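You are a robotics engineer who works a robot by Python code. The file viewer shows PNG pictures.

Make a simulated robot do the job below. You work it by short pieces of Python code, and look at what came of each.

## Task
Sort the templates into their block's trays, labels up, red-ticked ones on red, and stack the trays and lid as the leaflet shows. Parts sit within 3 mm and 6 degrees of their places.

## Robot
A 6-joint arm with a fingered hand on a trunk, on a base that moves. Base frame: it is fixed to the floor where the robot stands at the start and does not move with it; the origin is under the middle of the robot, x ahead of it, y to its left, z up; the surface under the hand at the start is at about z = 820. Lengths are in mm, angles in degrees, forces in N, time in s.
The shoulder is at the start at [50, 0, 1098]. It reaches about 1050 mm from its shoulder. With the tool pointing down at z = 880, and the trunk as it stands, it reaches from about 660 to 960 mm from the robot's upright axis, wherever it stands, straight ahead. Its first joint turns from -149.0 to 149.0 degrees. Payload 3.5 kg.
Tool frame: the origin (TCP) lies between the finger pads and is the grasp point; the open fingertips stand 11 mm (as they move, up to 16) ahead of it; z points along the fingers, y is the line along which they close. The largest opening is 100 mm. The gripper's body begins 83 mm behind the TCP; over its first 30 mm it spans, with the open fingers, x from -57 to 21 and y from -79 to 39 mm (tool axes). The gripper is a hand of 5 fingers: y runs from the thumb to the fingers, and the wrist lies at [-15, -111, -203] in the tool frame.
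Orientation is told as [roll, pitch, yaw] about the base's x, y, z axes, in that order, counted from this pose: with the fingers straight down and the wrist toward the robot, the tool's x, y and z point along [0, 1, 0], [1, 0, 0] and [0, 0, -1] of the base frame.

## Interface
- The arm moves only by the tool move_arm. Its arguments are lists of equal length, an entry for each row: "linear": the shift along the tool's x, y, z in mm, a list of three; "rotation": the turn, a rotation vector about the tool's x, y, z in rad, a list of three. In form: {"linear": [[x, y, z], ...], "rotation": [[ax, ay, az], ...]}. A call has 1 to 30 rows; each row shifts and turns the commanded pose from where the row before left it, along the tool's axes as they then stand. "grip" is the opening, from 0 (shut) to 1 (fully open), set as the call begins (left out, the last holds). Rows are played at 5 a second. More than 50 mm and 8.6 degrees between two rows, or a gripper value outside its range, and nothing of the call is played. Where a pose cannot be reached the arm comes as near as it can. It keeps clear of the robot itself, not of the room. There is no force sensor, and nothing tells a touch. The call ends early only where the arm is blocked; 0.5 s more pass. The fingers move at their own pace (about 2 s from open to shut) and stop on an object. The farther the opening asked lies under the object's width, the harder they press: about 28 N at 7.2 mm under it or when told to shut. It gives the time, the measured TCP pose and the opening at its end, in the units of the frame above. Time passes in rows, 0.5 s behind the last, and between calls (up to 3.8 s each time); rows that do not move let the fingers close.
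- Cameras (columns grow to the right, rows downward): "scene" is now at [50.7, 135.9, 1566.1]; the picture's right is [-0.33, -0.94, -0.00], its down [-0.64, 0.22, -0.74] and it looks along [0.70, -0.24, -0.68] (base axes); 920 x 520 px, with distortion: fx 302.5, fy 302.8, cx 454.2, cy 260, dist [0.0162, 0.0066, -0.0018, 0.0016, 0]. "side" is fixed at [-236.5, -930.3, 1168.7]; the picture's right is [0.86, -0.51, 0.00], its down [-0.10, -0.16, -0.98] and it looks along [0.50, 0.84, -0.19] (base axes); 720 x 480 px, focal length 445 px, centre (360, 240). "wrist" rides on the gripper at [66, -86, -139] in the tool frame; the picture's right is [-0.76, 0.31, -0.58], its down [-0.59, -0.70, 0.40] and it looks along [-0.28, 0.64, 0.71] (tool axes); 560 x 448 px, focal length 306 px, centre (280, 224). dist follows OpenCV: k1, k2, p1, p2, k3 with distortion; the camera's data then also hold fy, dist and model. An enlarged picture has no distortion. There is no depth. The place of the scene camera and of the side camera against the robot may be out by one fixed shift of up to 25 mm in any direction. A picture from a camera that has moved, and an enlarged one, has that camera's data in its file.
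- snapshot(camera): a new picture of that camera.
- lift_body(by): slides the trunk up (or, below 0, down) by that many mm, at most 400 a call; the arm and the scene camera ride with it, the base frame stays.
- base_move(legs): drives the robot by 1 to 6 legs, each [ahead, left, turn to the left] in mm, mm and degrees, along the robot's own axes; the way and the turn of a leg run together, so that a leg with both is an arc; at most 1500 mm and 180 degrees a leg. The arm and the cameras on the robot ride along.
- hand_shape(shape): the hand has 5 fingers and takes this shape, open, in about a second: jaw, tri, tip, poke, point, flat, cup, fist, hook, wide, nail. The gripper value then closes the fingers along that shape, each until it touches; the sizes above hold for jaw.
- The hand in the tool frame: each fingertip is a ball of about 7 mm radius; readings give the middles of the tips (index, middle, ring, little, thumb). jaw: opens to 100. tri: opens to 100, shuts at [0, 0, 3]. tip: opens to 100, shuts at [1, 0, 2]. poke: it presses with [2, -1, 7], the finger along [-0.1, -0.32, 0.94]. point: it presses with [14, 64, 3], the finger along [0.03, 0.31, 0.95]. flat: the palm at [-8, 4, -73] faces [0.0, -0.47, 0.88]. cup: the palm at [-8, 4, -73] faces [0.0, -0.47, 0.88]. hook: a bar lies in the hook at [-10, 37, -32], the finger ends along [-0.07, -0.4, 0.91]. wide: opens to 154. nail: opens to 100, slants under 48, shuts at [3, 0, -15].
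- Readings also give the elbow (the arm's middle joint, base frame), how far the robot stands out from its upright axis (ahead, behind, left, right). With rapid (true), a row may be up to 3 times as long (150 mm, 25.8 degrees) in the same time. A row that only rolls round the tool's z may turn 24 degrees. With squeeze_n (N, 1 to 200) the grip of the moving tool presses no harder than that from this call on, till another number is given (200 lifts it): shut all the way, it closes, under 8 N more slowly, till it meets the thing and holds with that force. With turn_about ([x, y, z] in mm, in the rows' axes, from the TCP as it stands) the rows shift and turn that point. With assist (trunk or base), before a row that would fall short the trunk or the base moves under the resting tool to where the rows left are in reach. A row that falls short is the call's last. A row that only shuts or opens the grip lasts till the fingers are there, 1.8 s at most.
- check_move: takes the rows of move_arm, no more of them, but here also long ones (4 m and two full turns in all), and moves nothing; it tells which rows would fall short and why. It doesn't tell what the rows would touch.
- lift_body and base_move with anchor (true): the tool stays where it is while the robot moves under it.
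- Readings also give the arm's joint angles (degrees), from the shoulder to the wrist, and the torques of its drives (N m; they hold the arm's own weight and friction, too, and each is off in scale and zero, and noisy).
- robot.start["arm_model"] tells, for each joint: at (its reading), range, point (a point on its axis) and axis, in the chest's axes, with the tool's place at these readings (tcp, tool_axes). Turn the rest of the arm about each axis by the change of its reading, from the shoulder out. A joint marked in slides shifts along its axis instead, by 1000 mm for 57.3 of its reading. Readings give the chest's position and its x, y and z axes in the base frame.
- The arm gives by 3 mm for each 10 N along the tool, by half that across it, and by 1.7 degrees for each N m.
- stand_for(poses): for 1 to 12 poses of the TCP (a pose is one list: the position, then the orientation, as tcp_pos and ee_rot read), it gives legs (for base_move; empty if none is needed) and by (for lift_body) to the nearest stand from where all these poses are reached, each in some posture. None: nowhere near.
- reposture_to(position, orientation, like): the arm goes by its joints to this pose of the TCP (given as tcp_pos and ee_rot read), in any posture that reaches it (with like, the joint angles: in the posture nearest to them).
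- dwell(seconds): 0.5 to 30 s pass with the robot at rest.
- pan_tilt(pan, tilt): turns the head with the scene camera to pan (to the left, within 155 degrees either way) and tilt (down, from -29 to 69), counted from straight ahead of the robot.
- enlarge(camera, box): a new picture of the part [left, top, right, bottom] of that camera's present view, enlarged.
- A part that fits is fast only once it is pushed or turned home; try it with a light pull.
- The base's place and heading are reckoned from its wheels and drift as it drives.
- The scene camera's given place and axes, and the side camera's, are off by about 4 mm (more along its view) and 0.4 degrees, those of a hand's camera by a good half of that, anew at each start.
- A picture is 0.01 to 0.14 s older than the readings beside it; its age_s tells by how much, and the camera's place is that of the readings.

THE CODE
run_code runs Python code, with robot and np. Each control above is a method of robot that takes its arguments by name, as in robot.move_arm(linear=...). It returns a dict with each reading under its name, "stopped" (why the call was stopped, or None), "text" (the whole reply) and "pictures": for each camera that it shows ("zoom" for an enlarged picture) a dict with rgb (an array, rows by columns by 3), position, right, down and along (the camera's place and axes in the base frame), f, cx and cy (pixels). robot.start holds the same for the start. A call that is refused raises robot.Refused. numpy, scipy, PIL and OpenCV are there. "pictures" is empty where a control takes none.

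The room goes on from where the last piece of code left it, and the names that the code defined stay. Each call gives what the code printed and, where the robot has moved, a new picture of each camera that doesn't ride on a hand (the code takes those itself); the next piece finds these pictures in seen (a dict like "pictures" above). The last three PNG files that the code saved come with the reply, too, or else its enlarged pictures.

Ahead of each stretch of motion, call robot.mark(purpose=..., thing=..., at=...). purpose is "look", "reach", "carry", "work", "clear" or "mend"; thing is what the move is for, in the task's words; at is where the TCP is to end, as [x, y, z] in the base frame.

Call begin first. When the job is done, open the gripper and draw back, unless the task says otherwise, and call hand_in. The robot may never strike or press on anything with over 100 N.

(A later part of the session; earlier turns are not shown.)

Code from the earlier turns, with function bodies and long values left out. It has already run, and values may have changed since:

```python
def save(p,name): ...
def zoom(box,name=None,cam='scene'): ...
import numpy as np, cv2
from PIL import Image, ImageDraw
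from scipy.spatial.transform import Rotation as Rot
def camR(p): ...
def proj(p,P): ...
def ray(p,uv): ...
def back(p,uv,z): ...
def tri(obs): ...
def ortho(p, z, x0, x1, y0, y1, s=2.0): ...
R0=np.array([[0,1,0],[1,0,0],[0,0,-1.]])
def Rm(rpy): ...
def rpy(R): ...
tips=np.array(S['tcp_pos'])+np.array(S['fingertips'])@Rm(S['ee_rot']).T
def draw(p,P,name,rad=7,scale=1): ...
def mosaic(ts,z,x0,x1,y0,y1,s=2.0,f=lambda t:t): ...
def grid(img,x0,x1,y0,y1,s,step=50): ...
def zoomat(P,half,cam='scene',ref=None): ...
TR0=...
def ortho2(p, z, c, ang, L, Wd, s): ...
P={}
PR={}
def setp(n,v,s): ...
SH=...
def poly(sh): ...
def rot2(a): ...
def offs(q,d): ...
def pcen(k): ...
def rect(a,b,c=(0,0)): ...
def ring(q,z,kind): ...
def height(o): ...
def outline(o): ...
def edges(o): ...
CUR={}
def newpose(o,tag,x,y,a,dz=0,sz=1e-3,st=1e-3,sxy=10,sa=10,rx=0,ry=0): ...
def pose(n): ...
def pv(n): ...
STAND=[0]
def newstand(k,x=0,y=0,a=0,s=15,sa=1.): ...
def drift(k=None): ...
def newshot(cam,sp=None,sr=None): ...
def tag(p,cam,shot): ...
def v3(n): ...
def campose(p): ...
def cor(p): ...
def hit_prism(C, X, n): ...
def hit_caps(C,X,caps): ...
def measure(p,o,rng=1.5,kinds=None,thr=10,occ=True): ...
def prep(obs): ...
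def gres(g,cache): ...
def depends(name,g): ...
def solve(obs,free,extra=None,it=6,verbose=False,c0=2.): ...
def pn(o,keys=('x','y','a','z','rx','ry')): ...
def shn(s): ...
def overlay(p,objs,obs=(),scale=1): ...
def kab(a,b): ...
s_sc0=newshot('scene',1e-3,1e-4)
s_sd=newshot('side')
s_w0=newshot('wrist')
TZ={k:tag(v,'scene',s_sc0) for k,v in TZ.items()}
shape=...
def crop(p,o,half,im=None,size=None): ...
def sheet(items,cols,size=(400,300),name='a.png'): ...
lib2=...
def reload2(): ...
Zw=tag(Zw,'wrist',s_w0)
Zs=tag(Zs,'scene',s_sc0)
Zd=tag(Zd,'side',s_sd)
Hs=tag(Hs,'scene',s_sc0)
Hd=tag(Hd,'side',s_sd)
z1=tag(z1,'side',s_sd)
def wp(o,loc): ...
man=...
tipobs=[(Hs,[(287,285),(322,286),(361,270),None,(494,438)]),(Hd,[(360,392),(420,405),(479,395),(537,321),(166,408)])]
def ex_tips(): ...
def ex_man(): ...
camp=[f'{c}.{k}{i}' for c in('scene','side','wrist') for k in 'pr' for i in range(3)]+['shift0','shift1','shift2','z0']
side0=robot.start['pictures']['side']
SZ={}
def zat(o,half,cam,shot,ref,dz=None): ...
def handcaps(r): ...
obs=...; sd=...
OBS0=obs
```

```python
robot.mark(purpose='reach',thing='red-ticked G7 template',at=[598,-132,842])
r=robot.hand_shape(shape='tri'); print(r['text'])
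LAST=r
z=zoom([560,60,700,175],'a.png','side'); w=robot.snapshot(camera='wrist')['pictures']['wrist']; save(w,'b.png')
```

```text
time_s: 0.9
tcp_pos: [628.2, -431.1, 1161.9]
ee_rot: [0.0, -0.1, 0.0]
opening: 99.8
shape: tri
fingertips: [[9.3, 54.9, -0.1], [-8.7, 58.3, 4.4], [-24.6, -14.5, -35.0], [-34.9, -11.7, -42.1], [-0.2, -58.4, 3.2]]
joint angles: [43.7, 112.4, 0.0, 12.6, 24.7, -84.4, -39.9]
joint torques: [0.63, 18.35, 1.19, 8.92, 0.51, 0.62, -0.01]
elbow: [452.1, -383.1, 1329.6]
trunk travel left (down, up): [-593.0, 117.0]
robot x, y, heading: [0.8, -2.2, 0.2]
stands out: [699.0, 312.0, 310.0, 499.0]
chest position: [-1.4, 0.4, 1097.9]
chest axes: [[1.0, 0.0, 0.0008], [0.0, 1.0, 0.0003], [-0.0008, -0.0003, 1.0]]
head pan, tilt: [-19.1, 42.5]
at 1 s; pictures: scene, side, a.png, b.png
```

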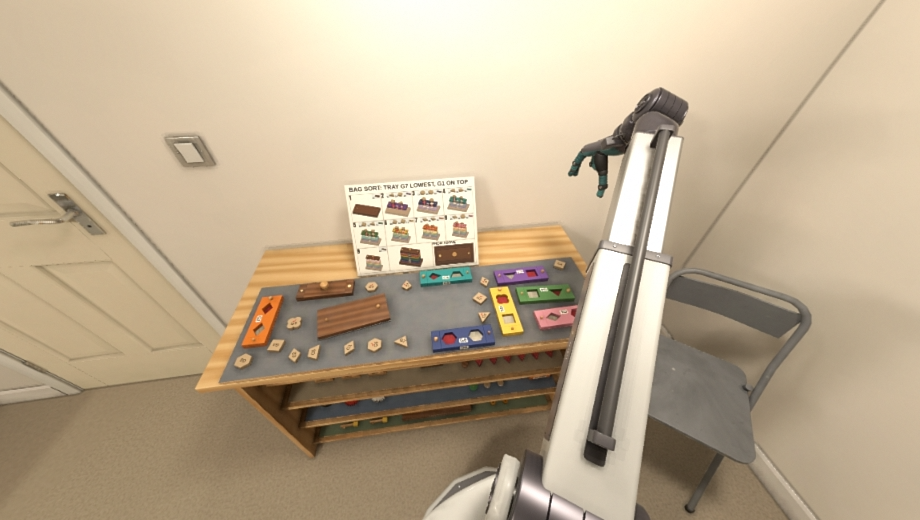

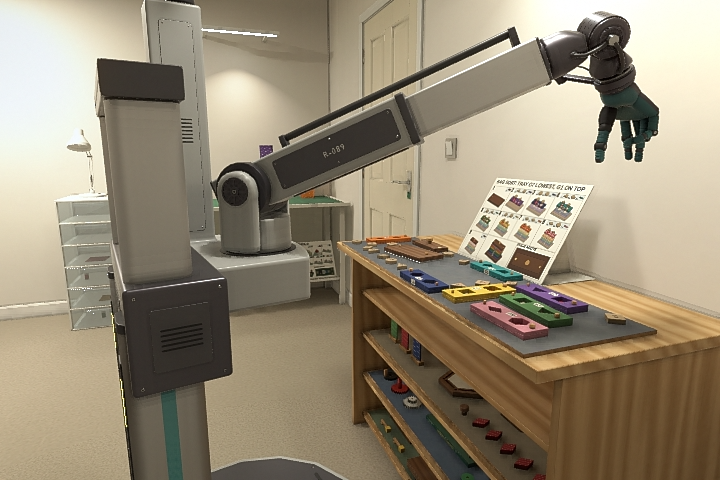

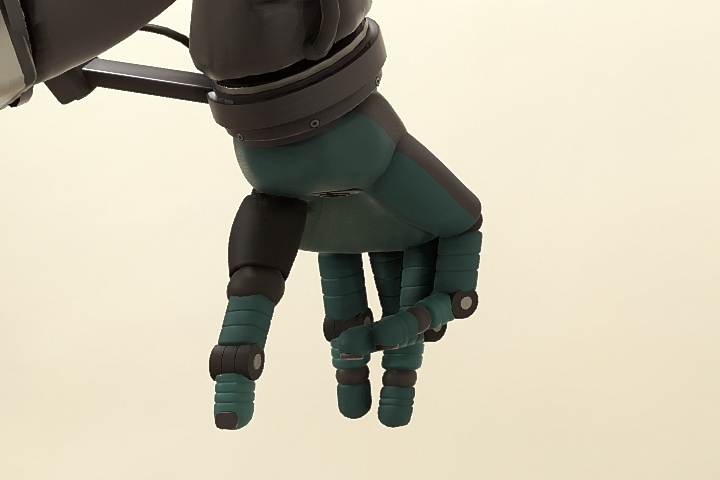

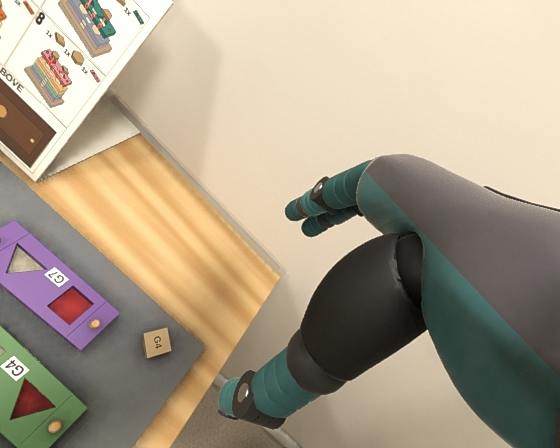

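```python
AM=robot.start['arm_model']
def fk(q):
    R=np.array(AM['tool_axes']).T.copy(); t=np.array(AM['tcp'],float)
    for j in range(6,-1,-1):
        ax=np.array(AM['axis'][j]); d=q[j]-AM['at'][j]
        if not ax.any(): continue
        ax=ax/np.linalg.norm(ax)
        if AM['slides'][j]: t=t+ax*d*1000/57.3
        else:
            M=Rot.from_rotvec(ax*np.radians(d)).as_matrix(); p=np.array(AM['point'][j]); t=p+M@(t-p); R=M@R
    return t,R
Rt0=np.array(AM['tool_axes']).T; WOFF=Rt0.T@(np.array(AM['point'][5])-AM['tcp']); AX7=Rt0.T@np.array(AM['axis'][6]); AX6=Rt0.T@np.array(AM['axis'][5])
print(WOFF,AX7,AX6)
def ik(t,R,chest):
    # vectorised over chest (N x 3); returns r,j1,j2,j5,j6,j7
    chest=np.atleast_2d(chest); w=t+R@WOFF-chest-[50.9,.4,.3]; r=np.linalg.norm(w,axis=1); a=w/r[:,None]
    j1=-np.degrees(np.arctan2(a[:,1],a[:,0])); j2=90+np.degrees(np.arcsin(a[:,2])); b=R@AX7
    j6=-np.degrees(np.arccos(a@b)); x6=np.cross(b,a); x6/=np.linalg.norm(x6,axis=1)[:,None]
    h=np.cross(a,[0,0,1.]); h/=np.linalg.norm(h,axis=1)[:,None]
    j5=np.degrees(np.arctan2((np.cross(h,x6)*a).sum(1),(h*x6).sum(1)))
    c=R@AX6; j7=AM['at'][6]+np.degrees(np.arctan2(np.cross(x6,c)@b,x6@c)); j7=(j7+180)%360-180
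    return np.c_[r,j1,j2,j5,j6,j7]
print(ik(np.array(AM['tcp']),Rt0,np.zeros(3)))
for yaw in (0,60,120,160,-90,-150):
    t=np.array([600,0,-350.]); R=Rm([0,0,yaw]); s=ik(t,R,np.zeros(3))[0]
    q=[s[1],s[2],0,(s[0]-480)*.0573,s[3],s[4],s[5]]; tt,RR=fk(q); print(yaw,s,np.abs(tt-t).max().round(1),np.abs(RR-R).max().round(3))
# leaflet corners
L1=zoom([335,170,490,280]); L1=tag(L1,'scene',s_sc0); L2=tag(zoom([440,165,620,295],'a.png','side'),'side',s_sd)
```

```text
[ -14.97 -111.18 -203.  ] [-0.   0.6  0.8] [-0.77 -0.51  0.39]
[[699.89  43.69 112.43  24.64 -84.43 -39.91]]
0 [462.29   2.01  71.42   2.14 -34.45  -3.37] 0.5 0.001
60 [537.65  11.62  74.1   38.57 -66.34 -85.16] 0.4 0.001
120 [ 641.21    8.22   76.72   28.72 -100.3  -129.  ] 0.4 0.001
160 [ 675.41    2.12   77.4    11.55 -112.63 -161.05] 0.5 0.001
-90 [565.03 -11.72  74.89 -36.28 -84.82 108.35] 0.5 0.001
-150 [ 658.22   -6.1    77.07  -15.13 -110.95  154.99] 0.5 0.001
at 1 s; pictures: a.png
```

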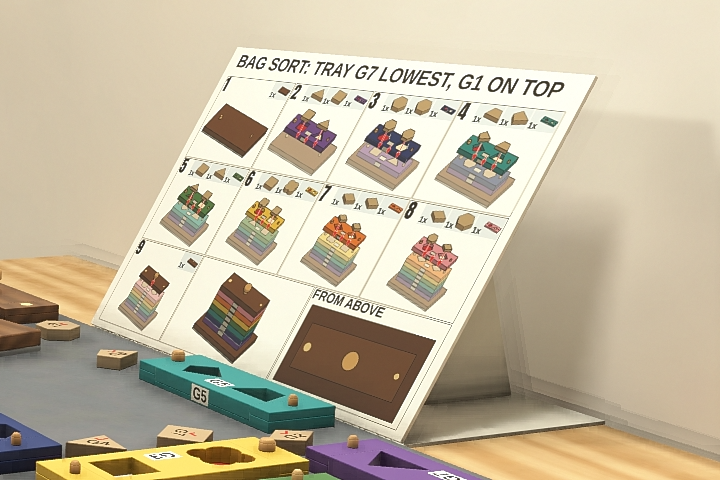

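```python
LF=[tri([(cor(L1),a),(cor(L2),b)]) for a,b in [((139,73),(238,47)),((749,31),(595,74)),((771,445),(402,441)),((201,498),(92,324))]]
for l in LF: print(l)
LF=np.array([l[0] for l in LF])
# grasp options in the template's frame: (gamma, centre of pinch, width)
def gopts(sh):
    q=poly(sh); out=[]
    def add(g,c,w,nm): out.append((g%360,np.array(c,float),w,nm))
    if sh=='sq': [add(g,(0,0),P['sq'],'flat') for g in (0,90,180,270)]
    if sh=='qf': [add(g,(0,0),33,'flat') for g in (0,90,180,270)]
    if sh=='hx': [add(g,(0,0),P['hx']*1.732,'flat') for g in range(30,360,60)]
    if sh=='tz': [add(g,(0,0),P['tzh'],'flat') for g in (90,270)]
    if sh=='rh':
        for i in range(4):
            a,b=q[i],q[(i+1)%4]; e=(b-a)/np.linalg.norm(b-a); n=np.array([e[1],-e[0]]); m=(a+b)/2
            add(np.degrees(np.arctan2(n[1],n[0])),e*(m@e)*.75,2*(m@n),'flat')
    if sh=='tr':
        for i in range(3):
            a,b,c=q[i],q[(i+1)%3],q[(i+2)%3]; e=(b-a)/np.linalg.norm(b-a); n=np.array([e[1],-e[0]]); h=(a-c)@n
            g=np.degrees(np.arctan2(n[1],n[0]))
            add(g,c+n*h/2,h,'thumbvertex'); add(g+180,c+n*(h/2+2),h-6,'nest')
    if sh=='kt':
        for i in range(4):
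            a,b=q[i],q[(i+1)%4]; e=(b-a)/np.linalg.norm(b-a); n=np.array([e[1],-e[0]]); m=(a+b)/2
            if np.linalg.norm(b-a)<25: continue
            c,d=q[(i+2)%4],q[(i+3)%4]; mm=(c+d)/2; h=(a-mm)@n
            add(np.degrees(np.arctan2(n[1],n[0])),mm+n*h/2,h,'kite')
    return out
def sdist(X,o):
    R,t=pose(o); q=outline(o.split('@')[0]); x=((np.r_[X[:2],0]-t)@R)[:2]
    return -cv2.pointPolygonTest(q.astype(np.float32),(float(x[0]),float(x[1])),True)
def clear(o,c,psi,w,gone=(),extra=14):
    ey=rot2(psi)@[1,0]; ex=rot2(psi)@[0,1]; h=(w+extra)/2+7
    pts=[c+ey*h+ex*9,c+ey*h-ex*9,c-ey*h]
    return min((round(sdist(p,k)-8,1),k) for p in pts for k in CUR if k!=o and k not in gone)
order=['G7','G6','G5','G4','G3','G2','G1']; gone=[]
for T in order:
    for o in (T+'r',T+'w'):
        x,y,a=pv(o)[:3]
        print(o,[(int((a+g+180)%360-180),int(g),nm[0],clear(o,np.array([x,y])+rot2(a)@c,a+g,w,gone)[0]) for g,c,w,nm in gopts(SH[o])])
        gone.append(o)
    x,y,a=pv(T)[:3]; print(T,[(int((a+g+180)%360-180),g,clear(T,np.array([x,y]),a+g,58,gone)) for g in (90,270)]); gone.append(T)
```

```text
(array([ 981.7 ,  188.61, 1085.25]), array([0.27, 0.27]))
(array([ 897.76, -222.  , 1085.6 ]), array([0.12, 0.12]))
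(array([ 752.38, -192.56,  824.86]), array([1.27, 1.27]))
(array([837.19, 219.25, 824.12]), array([0.01, 0.01]))
G7r [(120, 0, 'f', 7.4), (-149, 90, 'f', 2.8), (-59, 180, 'f', 1.4), (30, 270, 'f', 9.5)]
G7w [(139, 270, 't', 30.9), (-40, 90, 'n', 39.7), (-93, 36, 't', 12.7), (86, 216, 'n', 16.4), (12, 143, 't', 37.2), (-167, 323, 'n', 46.3)]
G7 [(168, 90, (5.3, 'G4')), (-11, 270, (5.8, 'G4'))]
G6r [(18, 30, 'f', 27.6), (78, 90, 'f', 15.5), (138, 150, 'f', 27.7), (-161, 210, 'f', 30.5), (-101, 270, 'f', 15.7), (-41, 330, 'f', 30.9)]
G6w [(19, 30, 'f', 3.9), (79, 90, 'f', 22.4), (139, 150, 'f', 8.0), (-160, 210, 'f', 8.5), (-100, 270, 'f', 16.6), (-40, 330, 'f', 3.7)]
G6 [(-11, 90, (47.2, 'G4r')), (168, 270, (56.1, 'G4r'))]
G5r [(-71, 300, 'k', 7.7), (46, 59, 'k', 20.6)]
G5w [(79, 90, 'f', 1.9), (-100, 270, 'f', 0.3)]
G5 [(-11, 90, (101.5, 'G2r')), (168, 270, (92.5, 'G2r'))]
G4r [(-144, 270, 't', 8.6), (35, 90, 'n', 15.5), (-17, 36, 't', 25.1), (162, 216, 'n', 31.5), (88, 143, 't', -3.4), (-91, 323, 'n', 0.0)]
G4w [(132, 0, 'f', 60.5), (-137, 90, 'f', 71.3), (-47, 180, 'f', 65.5), (42, 270, 'f', 80.0)]
G4 [(165, 90, (11.2, 'G1')), (-14, 270, (11.9, 'G1'))]
G3r [(-4, 0, 'f', 22.4), (85, 90, 'f', 20.7), (175, 180, 'f', 18.3), (-94, 270, 'f', 21.7)]
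G3w [(157, 0, 'f', 28.1), (-112, 90, 'f', -5.8), (-22, 180, 'f', 19.3), (67, 270, 'f', -5.5)]
G3 [(-101, 90, (31.1, 'G1')), (78, 270, (34.7, 'G1'))]
G2r [(51, 56, 'f', 155.6), (119, 123, 'f', 166.2), (-128, 236, 'f', 148.6), (-60, 303, 'f', 174.6)]
G2w [(60, 56, 'f', 44.9), (128, 123, 'f', 33.1), (-119, 236, 'f', 43.4), (-51, 303, 'f', 32.7)]
G2 [(-101, 90, (56.8, 'lid')), (78, 270, (64.9, 'lid'))]
G1r [(49, 30, 'f', 17.9), (109, 90, 'f', 18.2), (169, 150, 'f', 10.4), (-130, 210, 'f', 15.8), (-70, 270, 'f', 22.9), (-10, 330, 'f', 12.0)]
G1w [(21, 56, 'f', 16.9), (88, 123, 'f', 39.9), (-158, 236, 'f', 22.8), (-91, 303, 'f', 33.7)]
G1 [(170, 90, (497.6, 'base')), (-9, 270, (488.7, 'base'))]
at 1 s; pictures: none, as the robot has not moved
```

```python
ln=np.cross(LF[1]-LF[0],LF[3]-LF[0]); ln/=np.linalg.norm(ln)
le1=(LF[2]-LF[3])/np.linalg.norm(LF[2]-LF[3]); le2=np.cross(ln,le1); le2*=np.sign(le2[2])
def leafd(X):
    d=np.atleast_2d(X)-LF[3]; a=d@le1; b=d@le2
    return np.linalg.norm(np.c_[a-np.clip(a,0,421),b-np.clip(b,0,301),d@ln],axis=1)
HS=np.array([[-15,-111,-203,65],[-15,-72,-151,58],[66,-86,-139,32],[-15,-15,-100,55],[-15,40,-80,30],[0,-45,-60,22],[0,45,-40,18]],float)
def leafclear(t,R): return (leafd(t+HS[:,:3]@R.T)-HS[:,3]).min()
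def wrap(a): return (a+180)%360-180
SYM={'sq':[0,90,180,270],'qf':[0,90,180,270],'hx':range(0,360,60),'rh':[0,180],'tr':[0],'tz':[0],'kt':[0]}
def buildops(fill='table'):
    ops=[]; gone=[]; bx,by,ba=pv('base')[:3]
    for lev,T in enumerate(order):
        tx,ty,ta=pv(T)[:3]
        for o in (T+'r',T+'w'):
            x,y,a=pv(o)[:3]; L=[]
            for g,c,w,nm in gopts(SH[o]):
                pc=np.array([x,y])+rot2(a)@c; cl=clear(o,pc,a+g,w,gone,10)[0]
                if cl<1.5: continue
                for s in SYM[SH[o]]:
                    if abs(wrap(2*(g+s)))<20: continue
                    qc=np.array([tx,ty])+rot2(ta)@(pcen(o)+rot2(s)@c)
                    L.append(dict(o=o,g=g,s=s,nm=nm,pick=(*pc,843,wrap(a+g)),place=(*qc,859,wrap(ta+s+g)),pen=(60 if nm=='thumbvertex' else 0)+(30 if cl<6 else 0)))
            ops.append(L); gone.append(o)
        ops.append([dict(o=T,g=g,s=0,nm='',pick=(tx,ty,845,wrap(ta+g)),place=(bx,by,864+16*lev,wrap(ba+g)),pen=0) for g in (90,270)]); gone.append(T)
    tx,ty,ta=pv('lid')[:3]
    ops.append([dict(o='lid',g=g,s=0,nm='',pick=(tx,ty,870,wrap(ta+g)),place=(bx,by,1001,wrap(ba+g)),pen=0) for g in (90,270,0,180,45,315)])
    return ops
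def feas(p,ST,zs=(0,45)):
    ok=np.ones(len(ST),bool); R=Rm([0,0,p[3]])
    for dz in zs:
        t=np.array(p[:3])+[0,0,dz]; s=ik(t,R,ST)
        ok&=(s[:,0]>492)&(s[:,0]<800)&(s[:,4]>-112)&(s[:,4]<-15)&(abs(s[:,5])<166)
        if leafclear(t,R)<12: ok[:]=False
    return ok,wrap(p[3]+s[:,1])
def plan(ops,H,start=(0,0),startyaw=0,xmin=-100,MOVE=400):
    ST=np.array([(x,y,H) for x in range(xmin,121,20) for y in range(-300,501,20) if .983*x-.186*y<60]+[(*start,H)],float)
    Dm=np.linalg.norm(ST[:,None,:2]-ST[None,:,:2],axis=2); Dm=np.where(Dm>0,Dm*.5+MOVE,0)
    cost=np.full(len(ST),1e9); cost[-1]=0; prev=[(cost,np.full(len(ST),startyaw),None)]; hist=[]
    for L in ops:
        new=[]
        for op in L:
            f1,ph1=feas(op['pick'],ST); f2,ph2=feas(op['place'],ST)
            if not(f1.any() and f2.any()): continue
            best=np.full(len(ST),1e9); arg=np.zeros((len(ST),2),int)
            for i,(c,yw,_) in enumerate(prev):
                M=c[:,None]+Dm; j=M.argmin(0); cc=M.min(0)+.5*abs(op['pick'][3]-yw[j]); k=cc<best; best[k]=cc[k]; arg[k,0]=i; arg[k,1]=j[k]
            best=np.where(f1,best,1e9)+.3*np.maximum(0,abs(ph1)-70)
            M=best[:,None]+Dm; j=M.argmin(0); c2=np.where(f2,M.min(0),1e9)+.5*abs(ph2-ph1[j])+op['pen']+.3*np.maximum(0,abs(ph2)-70)
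            new.append((c2,np.full(len(ST),op['place'][3]),(op,j,arg)))
        if not new: print('none for',L[0]['o']); return
        hist.append(new); prev=new
    i=int(np.argmin([n[0].min() for n in prev])); s=prev[i][0].argmin(); tot=prev[i][0][s]; out=[]
    for new in hist[::-1]:
        op,j,arg=new[i][2]; out.append((op,ST[j[s]],ST[s])); i,s=arg[j[s]]
    print('H',H,'cost',round(tot))
    for op,a,b in out[::-1]: print(op['o'],op['nm'],int(op['g']),op['s'],np.round(op['pick']),a[:2],'->',np.round(op['place']),b[:2])
    return out[::-1]
ops=buildops(); PL=plan(ops,1205)
```

```text
none for G5
at 1 s; pictures: none, as the robot has not moved
```

```python
for op in ops[8]+ops[5]:
    print(op['o'],np.round(op['pick']),[round(leafclear(np.array(p[:3]),Rm([0,0,p[3]])),1) for p in (op['pick'],op['place'])])
bx,by,ba=pv('base')[:3]
for tilt in (0,4,8):
  for ch in [(0,0,1210),(40,0,1210),(60,-50,1210),(100,0,1210),(100,500,1210),(60,600,1210)]:
    R=Rm([0,0,180])@Rot.from_rotvec([np.radians(tilt),0,0]).as_matrix()
    print(tilt,ch,(R@AX7).round(2),ik(np.array([bx,by,896]),R,np.array(ch)),ik(np.array([bx,by,916]),R,np.array(ch)))
```

```text
G5 [722. -61. 845. -12.] [np.float64(21.8), np.float64(137.3)]
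G5 [722. -61. 845. 168.] [np.float64(-2.5), np.float64(156.0)]
G6 [482. -33. 845. -11.] [np.float64(242.1), np.float64(129.5)]
G6 [482. -33. 845. 169.] [np.float64(207.9), np.float64(148.1)]
0 (0, 0, 1210) [-0.6  0.  -0.8] [[ 771.72  -19.85   81.71   13.19 -116.42 -157.96]] [[ 769.09  -19.85   83.18   13.37 -117.85 -157.58]]
0 (40, 0, 1210) [-0.6  0.  -0.8] [[ 734.64  -20.93   81.29   13.81 -115.76 -156.92]] [[ 731.88  -20.93   82.83   13.99 -117.26 -156.5 ]]
0 (60, -50, 1210) [-0.6  0.  -0.8] [[ 735.8   -25.17   81.3    16.36 -114.68 -152.44]] [[ 733.04  -25.17   82.84   16.57 -116.16 -151.95]]
0 (100, 0, 1210) [-0.6  0.  -0.8] [[ 679.64  -22.76   80.57   14.84 -114.62 -155.18]] [[ 676.65  -22.76   82.25   15.04 -116.24 -154.7 ]]
0 (100, 500, 1210) [-0.6  0.  -0.8] [[ 672.71   21.27   80.48  -13.92 -114.9   156.77]] [[ 669.69   21.27   82.16  -14.12 -116.53  156.32]]
0 (60, 600, 1210) [-0.6  0.  -0.8] [[ 749.49   27.36   81.46  -17.65 -114.2   150.11]] [[ 746.78   27.36   82.98  -17.87 -115.65  149.6 ]]
4 (0, 0, 1210) [-0.54  0.   -0.84] [[ 757.28  -20.23   82.1    11.81 -113.01 -158.15]] [[ 754.79  -20.23   83.61   11.94 -114.49 -157.82]]
4 (40, 0, 1210) [-0.54  0.   -0.84] [[ 720.25  -21.34   81.69   12.38 -112.38 -157.08]] [[ 717.64  -21.34   83.27   12.52 -113.93 -156.71]]
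4 (60, -50, 1210) [-0.54  0.   -0.84] [[ 721.84  -25.66   81.71   14.68 -111.4  -152.59]] [[ 719.23  -25.66   83.29   14.84 -112.93 -152.16]]
4 (100, 0, 1210) [-0.54  0.   -0.84] [[ 665.36  -23.25   81.     13.34 -111.29 -155.27]] [[ 662.53  -23.25   82.71   13.5  -112.95 -154.84]]
4 (100, 500, 1210) [-0.54  0.   -0.84] [[ 658.29   21.73   80.91  -12.52 -111.53  156.86]] [[ 655.42   21.73   82.63  -12.67 -113.22  156.45]]
4 (60, 600, 1210) [-0.54  0.   -0.84] [[ 735.78   27.88   81.87  -15.83 -110.98  150.28]] [[ 733.22   27.88   83.42  -16.   -112.46  149.82]]
8 (0, 0, 1210) [-0.48  0.   -0.87] [[ 742.6   -20.63   82.43   10.44 -109.55 -158.25]] [[ 740.23  -20.63   83.97   10.55 -111.06 -157.95]]
8 (40, 0, 1210) [-0.48  0.   -0.87] [[ 705.65  -21.79   82.03   10.97 -108.94 -157.13]] [[ 703.16  -21.79   83.65   11.08 -110.53 -156.81]]
8 (60, -50, 1210) [-0.48  0.   -0.87] [[ 707.69  -26.19   82.06   13.01 -108.06 -152.63]] [[ 705.2   -26.19   83.67   13.13 -109.63 -152.24]]
8 (100, 0, 1210) [-0.48  0.   -0.87] [[ 650.9   -23.77   81.36   11.85 -107.89 -155.25]] [[ 648.2   -23.77   83.11   11.97 -109.6  -154.87]]
8 (100, 500, 1210) [-0.48  0.   -0.87] [[ 643.67   22.22   81.26  -11.12 -108.1   156.84]] [[ 640.93   22.22   83.03  -11.24 -109.83  156.48]]
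8 (60, 600, 1210) [-0.48  0.   -0.87] [[ 721.91   28.44   82.21  -14.02 -107.69  150.31]] [[ 719.47   28.44   83.79  -14.15 -109.22  149.91]]
at 1 s; pictures: none, as the robot has not moved
```

```python
def Rg(yaw,beta=10,alpha=0):
    # beta>0 lowers the index side, alpha>0 lowers the finger side
    return Rm([0,0,yaw])@Rot.from_rotvec([np.radians(alpha),0,0]).as_matrix()@Rot.from_rotvec([0,-np.radians(beta),0]).as_matrix()
print(Rg(0)@[9,0,0],Rg(0,0,5)@[0,30,0])
BETA=10
def feas(p,ST,zs=None):
    big=abs(p[3])>165; zs=(0,25) if big else (0,45)
    ok=np.ones(len(ST),bool); R=Rg(p[3],BETA,3 if big else 0)
    for dz in zs:
        t=np.array(p[:3])+[0,0,dz]; s=ik(t,R,ST)
        ok&=(s[:,0]>492)&(s[:,0]<800)&(s[:,4]>-112.5)&(s[:,4]<-15)&(abs(s[:,5])<166)
        if leafclear(t,R)<12: ok[:]=False
    return ok,wrap(p[3]+s[:,1])
PL=plan(ops,1205)
```

```text
[ 0.    8.86 -1.56] [29.89  0.   -2.61]
H 1205 cost 2923
G7r flat 270 0 [ 598. -132.  843.   31.] [ -40. -100.] -> [ 636. -334.  859.  -11.] [ -40. -100.]
G7w nest 216 0 [531. 131. 843.  86.] [ -40. -100.] -> [ 649. -268.  859.  -64.] [ -40. -100.]
G7  270 0 [ 643. -298.  845.  -11.] [ -40. -100.] -> [658. 245. 864.   0.] [ -40. -100.]
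G6r flat 90 120 [540. 201. 843.  78.] [ -40. -100.] -> [489.   4. 859. 109.] [ -40. -100.]
G6w flat 90 120 [606. 530. 843.  80.] [ -40. -100.] -> [474. -69. 859. 109.] [ -40. -100.]
G6  270 0 [482. -33. 845. 169.] [  20. -140.] -> [658. 245. 880.   0.] [  20. -140.]
G5r kite 59 0 [721.  75. 843.  46.] [  20. -140.] -> [733. -20. 859. -43.] [  20. -140.]
G5w flat 90 0 [571. 358. 843.  79.] [  20. -140.] -> [715. -97. 859. -12.] [  20. -140.]
G5  90 0 [722. -61. 845. -12.] [  20. -140.] -> [ 658.  245.  896. -180.] [  20. -140.]
G4r thumbvertex 270 0 [ 535. -114.  843. -145.] [-60.  60.] -> [ 534. -365.  859.  -15.] [-60.  60.]
G4w flat 180 90 [ 647. -450.  843.  -48.] [-60.  60.] -> [ 555. -294.  859.  -15.] [-60.  60.]
G4  270 0 [ 546. -330.  845.  -15.] [-60.  60.] -> [658. 245. 912.   0.] [-60.  60.]
G3r flat 0 90 [690. 410. 843.  -5.] [-60.  60.] -> [ 567. -194.  859. -101.] [-60.  60.]
G3w flat 180 90 [627. 453. 843. -23.] [-60.  60.] -> [ 494. -179.  859.   79.] [-60.  60.]
G3  270 0 [ 530. -187.  845.   79.] [-60.  60.] -> [658. 245. 928.   0.] [-60.  60.]
G2r flat 56 180 [ 661. -176.  843.   52.] [-60.  60.] -> [769. 483. 859.  45.] [-60.  60.]
G2w flat 56 180 [582. 403. 843.  61.] [-60.  60.] -> [696. 498. 859.  45.] [-60.  60.]
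G2  270 0 [730. 493. 845.  79.] [-60.  60.] -> [658. 245. 944.   0.] [-60.  60.]
G1r flat 30 240 [759. 180. 843.  50.] [-60.  60.] -> [ 445. -377.  859.  -10.] [-60.  60.]
G1w flat 56 180 [556. 264. 843.  21.] [-60.  60.] -> [ 455. -307.  859.  -44.] [-60.  60.]
G1  270 0 [ 451. -340.  845.  -10.] [-60.  60.] -> [658. 245. 960.   0.] [-60.  60.]
lid  270 0 [792. 319. 870. -11.] [-60.  60.] -> [ 658.  245. 1001.    0.] [-60.  60.]
at 1 s; pictures: none, as the robot has not moved
```

```python
sc=cor(tag(robot.start['pictures']['scene'],'scene',s_sc0))
print('chair foot',back(sc,[(691,510)],0),'seat',back(sc,[(648,418),(745,460),(660,338)],450),'cabinet feet',back(sc,[(315,458),(545,415)],0),'table edge',back(sc,[(196,388),(560,346)],820))
def path_rows(t0,R0_,way,step=45,astep=8.0,ease=True):
    # way: list of (pos, R); dense geodesic resampling within the row limits
    lin=[];rot=[];poses=[]; t,R=np.array(t0,float),R0_
    for t1,R1 in way:
        t1=np.array(t1,float); rv=Rot.from_matrix(R.T@R1).as_rotvec()
        n=int(max(1,np.ceil(np.linalg.norm(t1-t)/step),np.ceil(np.degrees(np.linalg.norm(rv))/astep)))
        for i in range(1,n+1): poses.append((t+(t1-t)*i/n,R@Rot.from_rotvec(rv*i/n).as_matrix()))
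        t,R=t1,R1
    return to_rows(t0,R0_,poses)+(poses,)
def to_rows(t0,R,poses):
    lin=[];rot=[]; t=np.array(t0,float)
    for t1,R1 in poses:
        lin.append((R.T@(t1-t)).tolist()); rot.append(Rot.from_matrix(R.T@R1).as_rotvec().tolist()); t,R=t1,R1
    return lin,rot
l,ro,ps=path_rows(LAST['tcp_pos'],Rm(LAST['ee_rot']),[((640,-300,1000),Rg(0))])
c=robot.check_move(linear=l,rotation=ro); print(c)
```

```text
chair foot [[ -36.75 -808.66    0.  ]] seat [[ 212.5  -613.09  450.  ]
 [  27.2  -796.25  450.  ]
 [ 445.56 -902.    450.  ]] cabinet feet [[ 626.29  604.62    0.  ]
 [ 448.38 -457.8     0.  ]] table edge [[ 577.71  635.84  820.  ]
 [ 380.12 -281.51  820.  ]]
{'stopped': None, 'text': 'every row is in reach\nfingertips at the last pose, as now bent (base frame): [[695.0, -292.0, 998.0], [697.0, -310.0, 997.0], [625.0, -318.0, 1039.0], [626.0, -328.0, 1046.0], [582.0, -301.0, 997.0]]', 'every row is in reach': '', 'fingertips at the last pose, as now bent (base frame)': [[695.0, -292.0, 998.0], [697.0, -310.0, 997.0], [625.0, -318.0, 1039.0], [626.0, -328.0, 1046.0], [582.0, -301.0, 997.0]], 'pictures': {}}
at 1 s; pictures: scene, side
```

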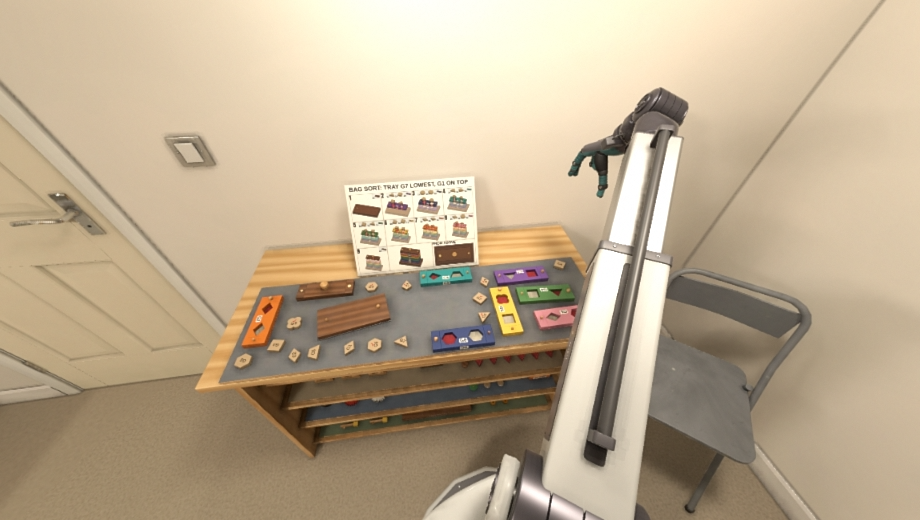

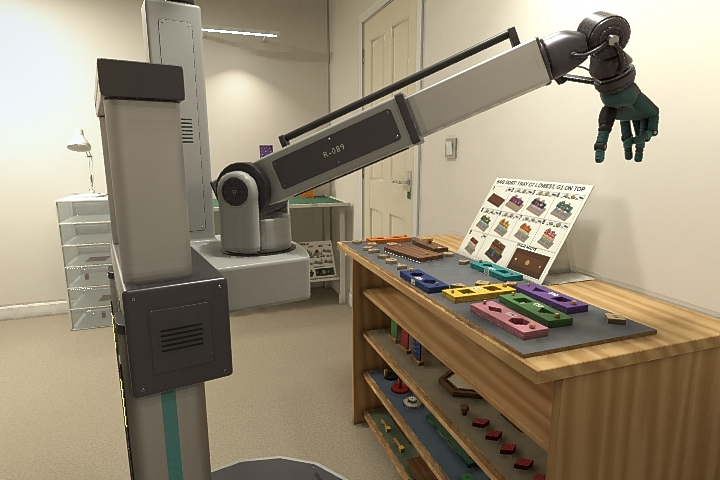

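```python
robot.mark(purpose='reach',thing='red-ticked G7 template',at=[598,-132,843])
r=robot.lift_body(by=105); print(r['stopped'],r['chest position'],r['tcp_pos'])
r=robot.base_move(legs=[[-40,-100,0]]); print(r['text']); LAST=r
```

```text
None [-1.5, -0.4, 1201.5] [628.0, -432.0, 1266.0]
time_s: 4.0
tcp_pos: [588.0, -531.1, 1267.1]
ee_rot: [0.0, -0.1, -0.1]
opening: 99.8
shape: tri
fingertips: [[9.3, 54.9, -0.1], [-8.7, 58.3, 4.4], [-24.1, -15.6, -39.8], [-34.2, -14.9, -48.1], [-0.2, -58.4, 3.2]]
joint angles: [43.6, 112.5, 0.0, 12.6, 24.7, -84.4, -39.8]
joint torques: [1.46, 18.08, 1.02, 9.34, 0.51, 0.57, -0.02]
elbow: [412.0, -480.3, 1432.3]
trunk travel left (down, up): [-697.0, 13.0]
robot x, y, heading: [-39.8, -99.4, -0.4]
stands out: [699.0, 344.0, 310.0, 497.0]
chest position: [-40.8, -99.9, 1201.5]
chest axes: [[1.0, -0.0018, 0.0007], [0.0018, 1.0, -0.0005], [-0.0007, 0.0005, 1.0]]
head pan, tilt: [-19.1, 42.5]
at 4 s; pictures: scene, side
```

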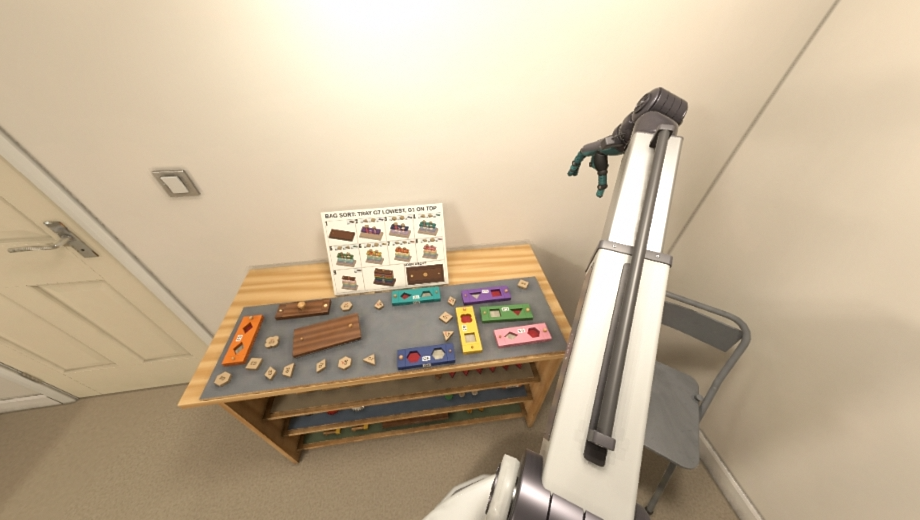

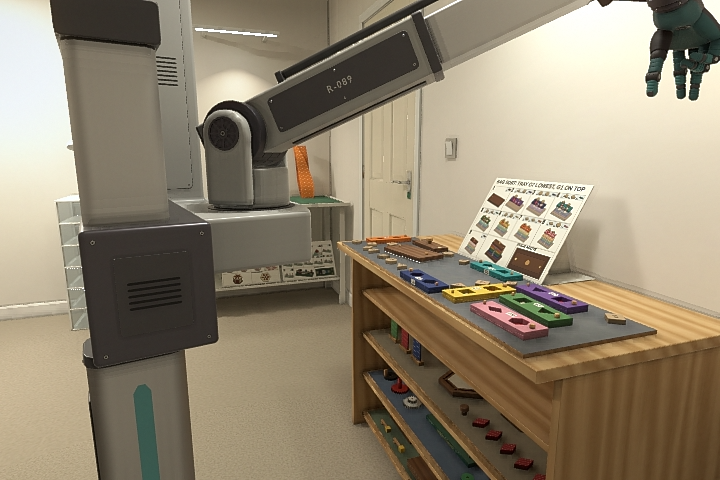

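```python
lib3=r'''
def ref(cam): return robot.snapshot(camera=cam)['pictures'][cam]
def shots(cam,objs,half=None):
    s=newshot(cam,*{'wrist':(.4,.08),'scene':(.4,.08),'side':(1e-3,1e-4)}[cam]); rf=ref(cam); out={}
    for o in objs: out[o]=zat(o,half or (25 if o in SH else 85),cam,s,rf)
    out['_']=tag(rf,cam,s); return s,out
def toodo(t,R):
    D,d=drift(); return D.T@(np.array(t)-d),D.T@R
def toworld(t,R):
    D,d=drift(); return D@np.array(t)+d,D@R
def p6(v): return np.array(v[:3],float),Rg(*v[3:6])
def six(t,R,near=0):
    e=Rot.from_matrix(R0.T@R).as_euler('ZXY',degrees=True)
    return np.r_[t,near+wrap(-e[0]-near),-e[2],e[1]]
def curve(W,rad=40):
    W=[np.array(w,float) for w in W]; pts=[W[0]]
    for a,b,c in zip(W,W[1:],W[2:]):
        l1,l2=np.linalg.norm((b-a)[:3]),np.linalg.norm((c-b)[:3])
        p=b+(a-b)*min(.5,rad/max(l1,1e-6)); q=b+(c-b)*min(.5,rad/max(l2,1e-6))
        pts+=list(np.linspace(pts[-1],p,30)[1:])
        pts+=[(1-s)**2*p+2*s*(1-s)*b+s*s*q for s in np.linspace(0,1,20)[1:]]
    pts+=list(np.linspace(pts[-1],W[-1],30)[1:]); return np.array(pts)
def sample(pts,step=45,astep=7.8,first=.45,last=.35):
    d=np.diff(pts,axis=0); m=np.maximum(np.linalg.norm(d[:,:3],axis=1)/step,np.linalg.norm(d[:,3:],axis=1)/astep); s=np.r_[0,np.cumsum(m+1e-9)]
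    for n in range(1,200):
        w=np.ones(n); w[0]=min(w[0],first); w[-1]=min(w[-1],last)
        if n>3: w[1]=min(1,first*2); w[-2]=min(w[-2],last*2)
        if w.sum()>=s[-1]: break
    u=np.cumsum(w)/w.sum()*s[-1]
    return np.array([np.interp(u,s,pts[:,k]) for k in range(6)]).T
def chest():
    D,d=drift(); return D@np.array(LAST['chest position'])+d
def route(W,rad=40,**k):
    S=sample(curve([CMD]+list(W),rad),**k); J=np.array([ik(*p6(v),chest())[0] for v in S])
    lc=min(leafclear(*p6(v)) for v in S)
    info=f'{len(S)} rows r {J[:,0].min():.0f}..{J[:,0].max():.0f} j6 {J[:,4].min():.0f}..{J[:,4].max():.0f} j7 {J[:,5].min():.0f}..{J[:,5].max():.0f} leaflet {lc:.0f}'
    ok=J[:,0].min()>483 and J[:,0].max()<808 and J[:,4].min()>-114.5 and abs(J[:,5]).max()<171 and lc>5 and (len(S)<2 or abs(np.diff(J[:,5])).max()<40)
    return S,ok,info
def report(r):
    t,R=toworld(r['tcp_pos'],Rm(r['ee_rot'])); v=six(t,R,CMD[3])
    print(' at',v,'err',v-CMD,'open',r['opening'],'stopped',r['stopped'],'chest z',r['chest position'][2],'t',r['time_s'])
def go(W,grip=None,sq=None,rad=40,dry=False,force=False,**k):
    global CMD,LAST
    S,ok,info=route(W,rad,**k); print(info)
    if dry: return S
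    assert ok or force,'route not ok'
    for i in range(0,len(S),30):
        lin,rot=to_rows(*p6(CMD),[p6(v) for v in S[i:i+30]]); kw={}
        if len(lin)>3:
            c=robot.check_move(linear=lin,rotation=rot); assert force or 'every row is in reach' in c['text'],c['text']
        if grip is not None: kw['grip']=grip/100
        if sq is not None: kw['squeeze_n']=sq
        LAST=robot.move_arm(linear=lin,rotation=rot,**kw); CMD=S[i:i+30][-1].copy(); report(LAST); LOG.append((CMD.copy(),{k:v for k,v in LAST.items() if k!='pictures'},STAND[0]))
        if LAST['stopped']: print(LAST['text']); raise RuntimeError('stopped')
    return LAST
def grip(g,sq=None,n=1):
    global LAST
    kw={} if sq is None else {'squeeze_n':sq}
    LAST=robot.move_arm(linear=[[0,0,0]]*n,rotation=[[0,0,0]]*n,grip=g/100,**kw); report(LAST); LOG.append((CMD.copy(),{k:v for k,v in LAST.items() if k!='pictures'},STAND[0]))
    print(' tips',np.array(LAST['fingertips'])[[0,1,4]].tolist()); return LAST
def tipsw(r=None):
    r=r or LAST; t,R=toworld(r['tcp_pos'],Rm(r['ee_rot'])); return t+np.array(r['fingertips'])[[0,1,4]]@R.T
'''
open('lib3.py','w').write(lib3); exec(lib3); LOG=[]
print(six(*p6([1,2,3,130,10,4])))
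newstand(1)
s1,Z1=shots('scene',list(CUR))
for rng in (5,2.5,1):
    o1=[m for k in CUR for m in measure(Z1[k],k,rng)]
    solve(o1,['st1.x','st1.y','st1.a']+shn(s1),verbose=True)
print([P['st1.'+k] for k in 'xya'],v3(s1+'.p'),v3(s1+'.r'))
OBS=OBS0+o1
for n in shn(s_sc0): PR[n]=(0,.4 if '.p' in n else .08)
for n in shn(s_w0): PR[n]=(0,.4 if '.p' in n else .08)
sd=solve(OBS,[f for k in CUR for f in pn(k)]+shape+camp+['st1.x','st1.y','st1.a']+shn(s1)+shn(s_sc0)+shn(s_w0),ex_tips,verbose=True,it=3)
print([P['st1.'+k] for k in 'xya'],v3(s1+'.p'),v3(s1+'.r'));print({k:(round(float(P[k]),2),round(float(sd[k]),2)) for k in camp})
```

```text
[  1.   2.   3. 130.  10.   4.]
edges 240 median 0.33 out 0.06
edges 244 median 0.25 out 0.01
edges 246 median 0.26 out 0.01
[np.float64(-0.0806192923372524), np.float64(-1.6901659433951528), np.float64(0.014721360499536165)] [ 0.   -0.05 -0.05] [ 0.    0.01 -0.01]
edges 749 median 0.31 out 0.0
[np.float64(-0.045434652994171106), np.float64(-1.718071361311519), np.float64(0.02091877924425017)] [ 0.   -0.06 -0.06] [ 0.01  0.01 -0.01]
{'scene.p0': (0.03, 3.45), 'scene.p1': (-0.73, 2.98), 'scene.p2': (0.51, 4.0), 'scene.r0': (0.29, 0.06), 'scene.r1': (0.34, 0.13), 'scene.r2': (-0.17, 0.12), 'side.p0': (-1.1, 3.35), 'side.p1': (0.58, 3.13), 'side.p2': (-0.67, 3.64), 'side.r0': (0.09, 0.01), 'side.r1': (0.03, 0.16), 'side.r2': (-0.1, 0.03), 'wrist.p0': (-2.36, 1.13), 'wrist.p1': (-0.02, 1.31), 'wrist.p2': (1.79, 1.06), 'wrist.r0': (-0.04, 0.16), 'wrist.r1': (0.08, 0.16), 'wrist.r2': (0.01, 0.15), 'shift0': (-7.59, 3.49), 'shift1': (1.53, 4.04), 'shift2': (-1.23, 3.24), 'z0': (828.49, 0.47)}
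at 4 s; pictures: 123_zoom.png, 124_zoom.png, 125_zoom.png
```

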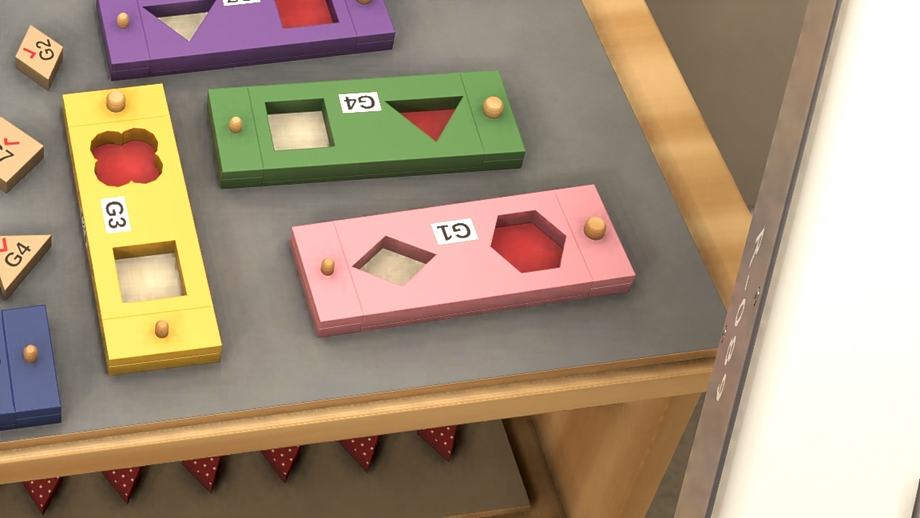

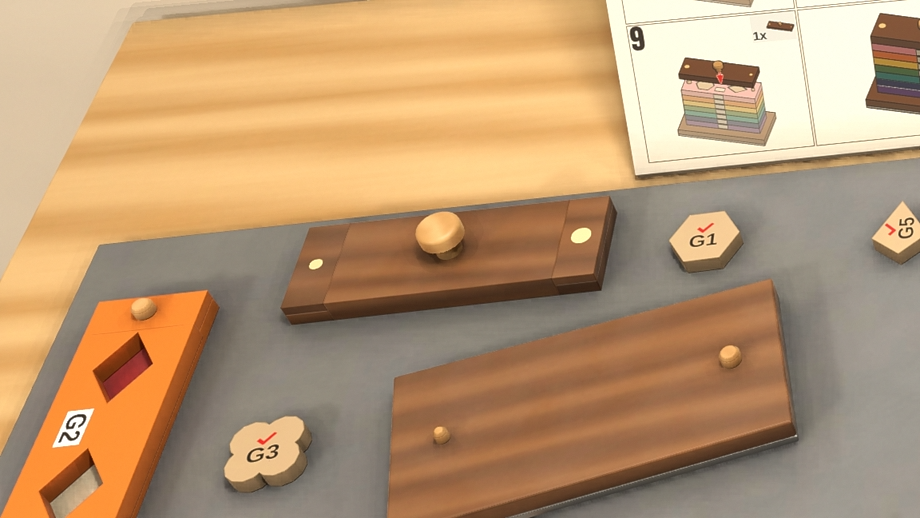

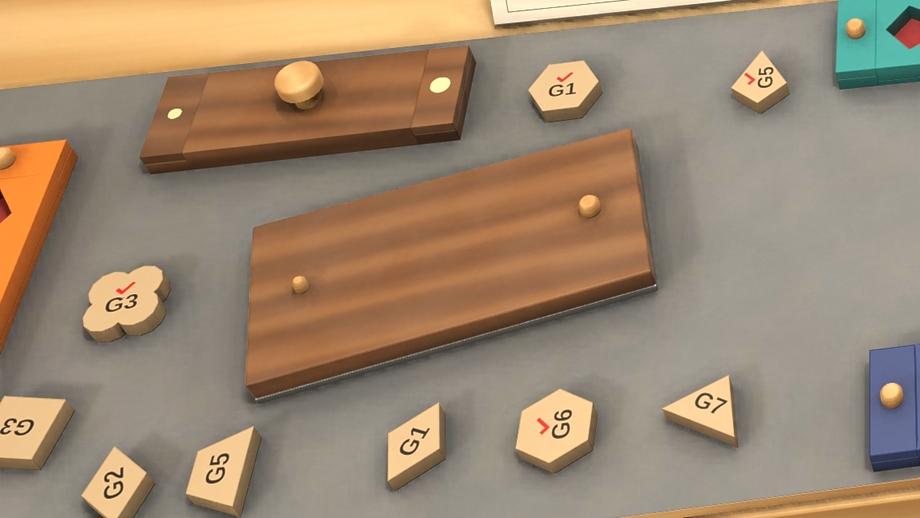

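```python
t,R=toworld(LAST['tcp_pos'],Rm(LAST['ee_rot'])); CMD=six(t,R); CMD[4:]=0; print(CMD)
x,y,a=pv('G7r')[:3]; yaw=wrap(a+270)
robot.mark(purpose='reach',thing='red-ticked G7 template',at=[x,y,843])
go([[x,y-10,960,yaw,8,0],[x,y,880,yaw,8,0]],grip=44,rad=120)
print(LAST['fingertips'],tipsw())
w=ref('wrist'); save(w,'a.png')
```

```text
[ 588.15 -532.6  1267.1    -0.08    0.      0.  ]
15 rows r 497..687 j6 -84..-45 j7 -55..-40 leaflet 146
 at [ 597.8  -132.7   881.4    31.12    8.2    -0.2 ] err [-0.09 -0.5   1.4   0.22  0.2  -0.2 ] open 42.6 stopped None chest z 1201.5 t 8.1
[[9.0, 29.4, 3.9], [-8.9, 28.4, 4.9], [-24.1, -17.2, -41.0], [-32.6, -16.2, -48.8], [-0.6, -30.2, 2.6]] [[ 618.67 -110.35  876.36]
 [ 627.04 -126.15  877.92]
 [ 572.46 -149.13  878.81]]
at 8 s; pictures: scene, side, a.png
```

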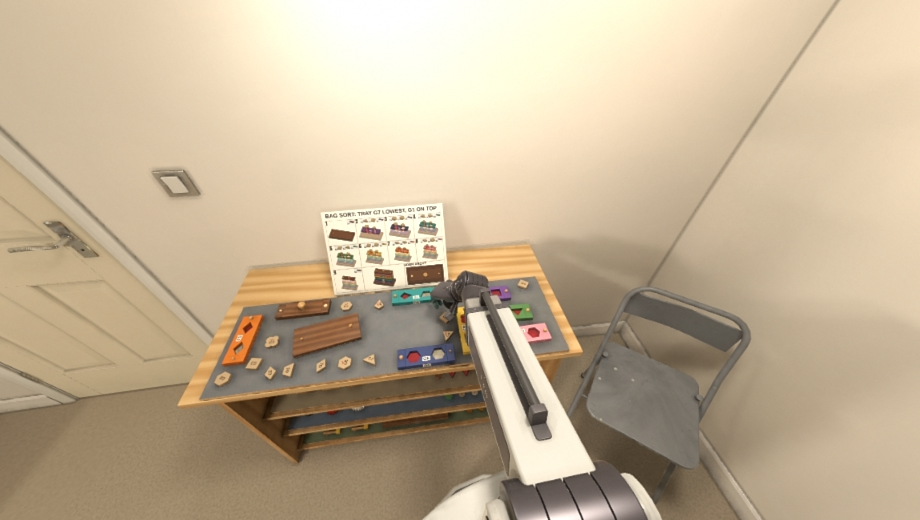

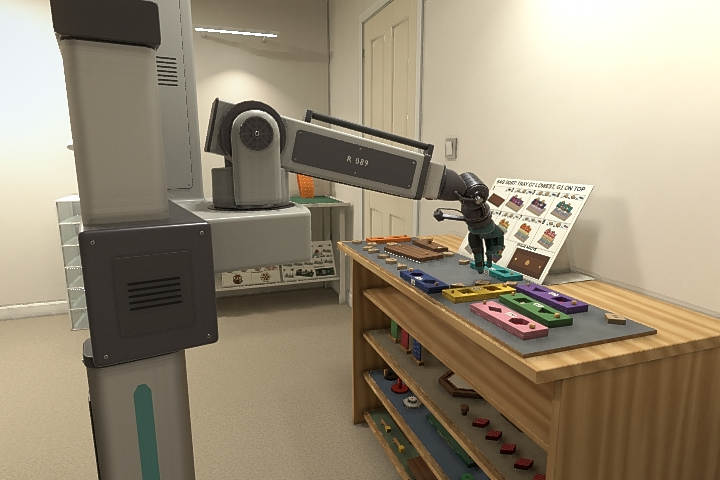

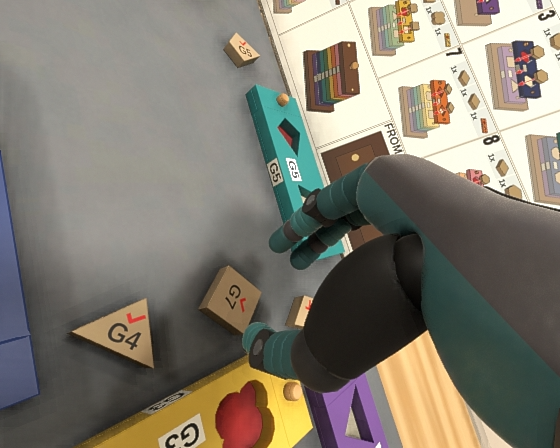

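```python
def handcaps(r):
    t,R=toworld(r['tcp_pos'],Rm(r['ee_rot'])); ft=np.array(r['fingertips']); caps=[]
    for i,f in enumerate(ft):
        root=np.array([[10,42,-80],[-10,44,-80],[-29,42,-60],[-45,35,-60],[0,-32,-95]][i],float)
        for s in np.linspace(0,1,14): caps.append((t+R@(f+(root-f)*s),8.5+(10 if i==4 else 5)*min(1,s*2)))
    for c,rr in (((-12,15,-100),38),((-12,-20,-115),36),((-15,-60,-150),45),((-15,-111,-203),55)): caps.append((t+R@np.array(c),rr))
    return caps
def wtiles(s,boxes):
    out=[]
    for b in boxes:
        p=tag(zoom(b,None,'wrist'),'wrist',s); p['caps']=handcaps(LAST); out.append(p)
    return out
def wshot():
    s=newshot('wrist',.4,.08); return s,wtiles(s,[[0,0,280,224],[0,224,280,448],[140,170,380,362],[200,0,480,224],[200,224,480,448]])
def mbest(ps,o,rng,**k):
    # per edge, keep the tile that saw the longest piece
    b={}
    for p in ps:
        for m in measure(p,o,rng,**k):
            if m['i'] not in b or m['sig']<b[m['i']]['sig']: b[m['i']]=m
    return list(b.values())
sw,WT=wshot()
for rng in (4,2,1):
    ow=[m for k in CUR for m in mbest(WT,k,rng)]
    solve(ow,shn(sw)+[f'wrist.{k}{i}' for k in 'pr' for i in range(3)],verbose=True)
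print(v3('wrist.p'),v3('wrist.r'))
ss,Zs1=shots('scene',['G6','G5','base','G2','G1','G7r','G4r'])
os_=[m for k in Zs1 if k!='_' for m in measure(Zs1[k],k,2.5)]; solve(os_,shn(ss),verbose=True)
os_=[m for k in Zs1 if k!='_' for m in measure(Zs1[k],k,1)]
OBS+=ow+os_; SHOTS=[s_sc0,s_w0,s1,sw,ss]; STP=['st1.x','st1.y','st1.a']
def bundle(it=3):
    used=sorted({m['n'] for m in OBS})
    sd=solve(OBS,[f for k in used for f in pn(k)]+shape+camp+STP+[n for s in {m['p']['shot'] for m in OBS} for n in shn(s)],ex_tips,verbose=True,it=it)
    print('wrist',v3('wrist.p'),v3('wrist.r'),'z0',round(P['z0'],2),round(sd['z0'],2),'stand',np.array([P[k] for k in STP[-3:]]))
bundle(); print(pv('G7r'),v3(sw+'.p'),v3(sw+'.r'),v3(ss+'.p'),v3(ss+'.r'))
hz=tag(zoom([450,235,540,295],None,'side'),'side',s_sd); draw(cor(hz),tipsw(),'b.png')
hw=wtiles(sw,[[200,200,360,380]])[0]; draw(cor(hw),tipsw(),'c.png')
Image.fromarray(np.hstack([overlay(p,list(CUR),ow) for p in WT[:3]])).save('a.png')
```

```text
edges 49 median 0.58 out 0.08
edges 57 median 0.53 out 0.06
edges 59 median 0.5 out 0.04
[-6.23 -0.57  0.23] [-0.1  -0.18  0.1 ]
edges 80 median 0.42 out 0.01
edges 890 median 0.34 out 0.01
wrist [-5.23 -0.5   0.91] [-0.04 -0.25  0.04] z0 828.47 0.46 stand [-0.3  -1.19  0.05]
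[ 598.77 -131.93  120.8     0.      0.      0.  ] [-0.43  0.04  0.25] [ 0.01 -0.01 -0.01] [-0.08 -0.14  0.02] [ 0.01 -0.01 -0.01]
at 8 s; pictures: b.png, c.png, a.png
```

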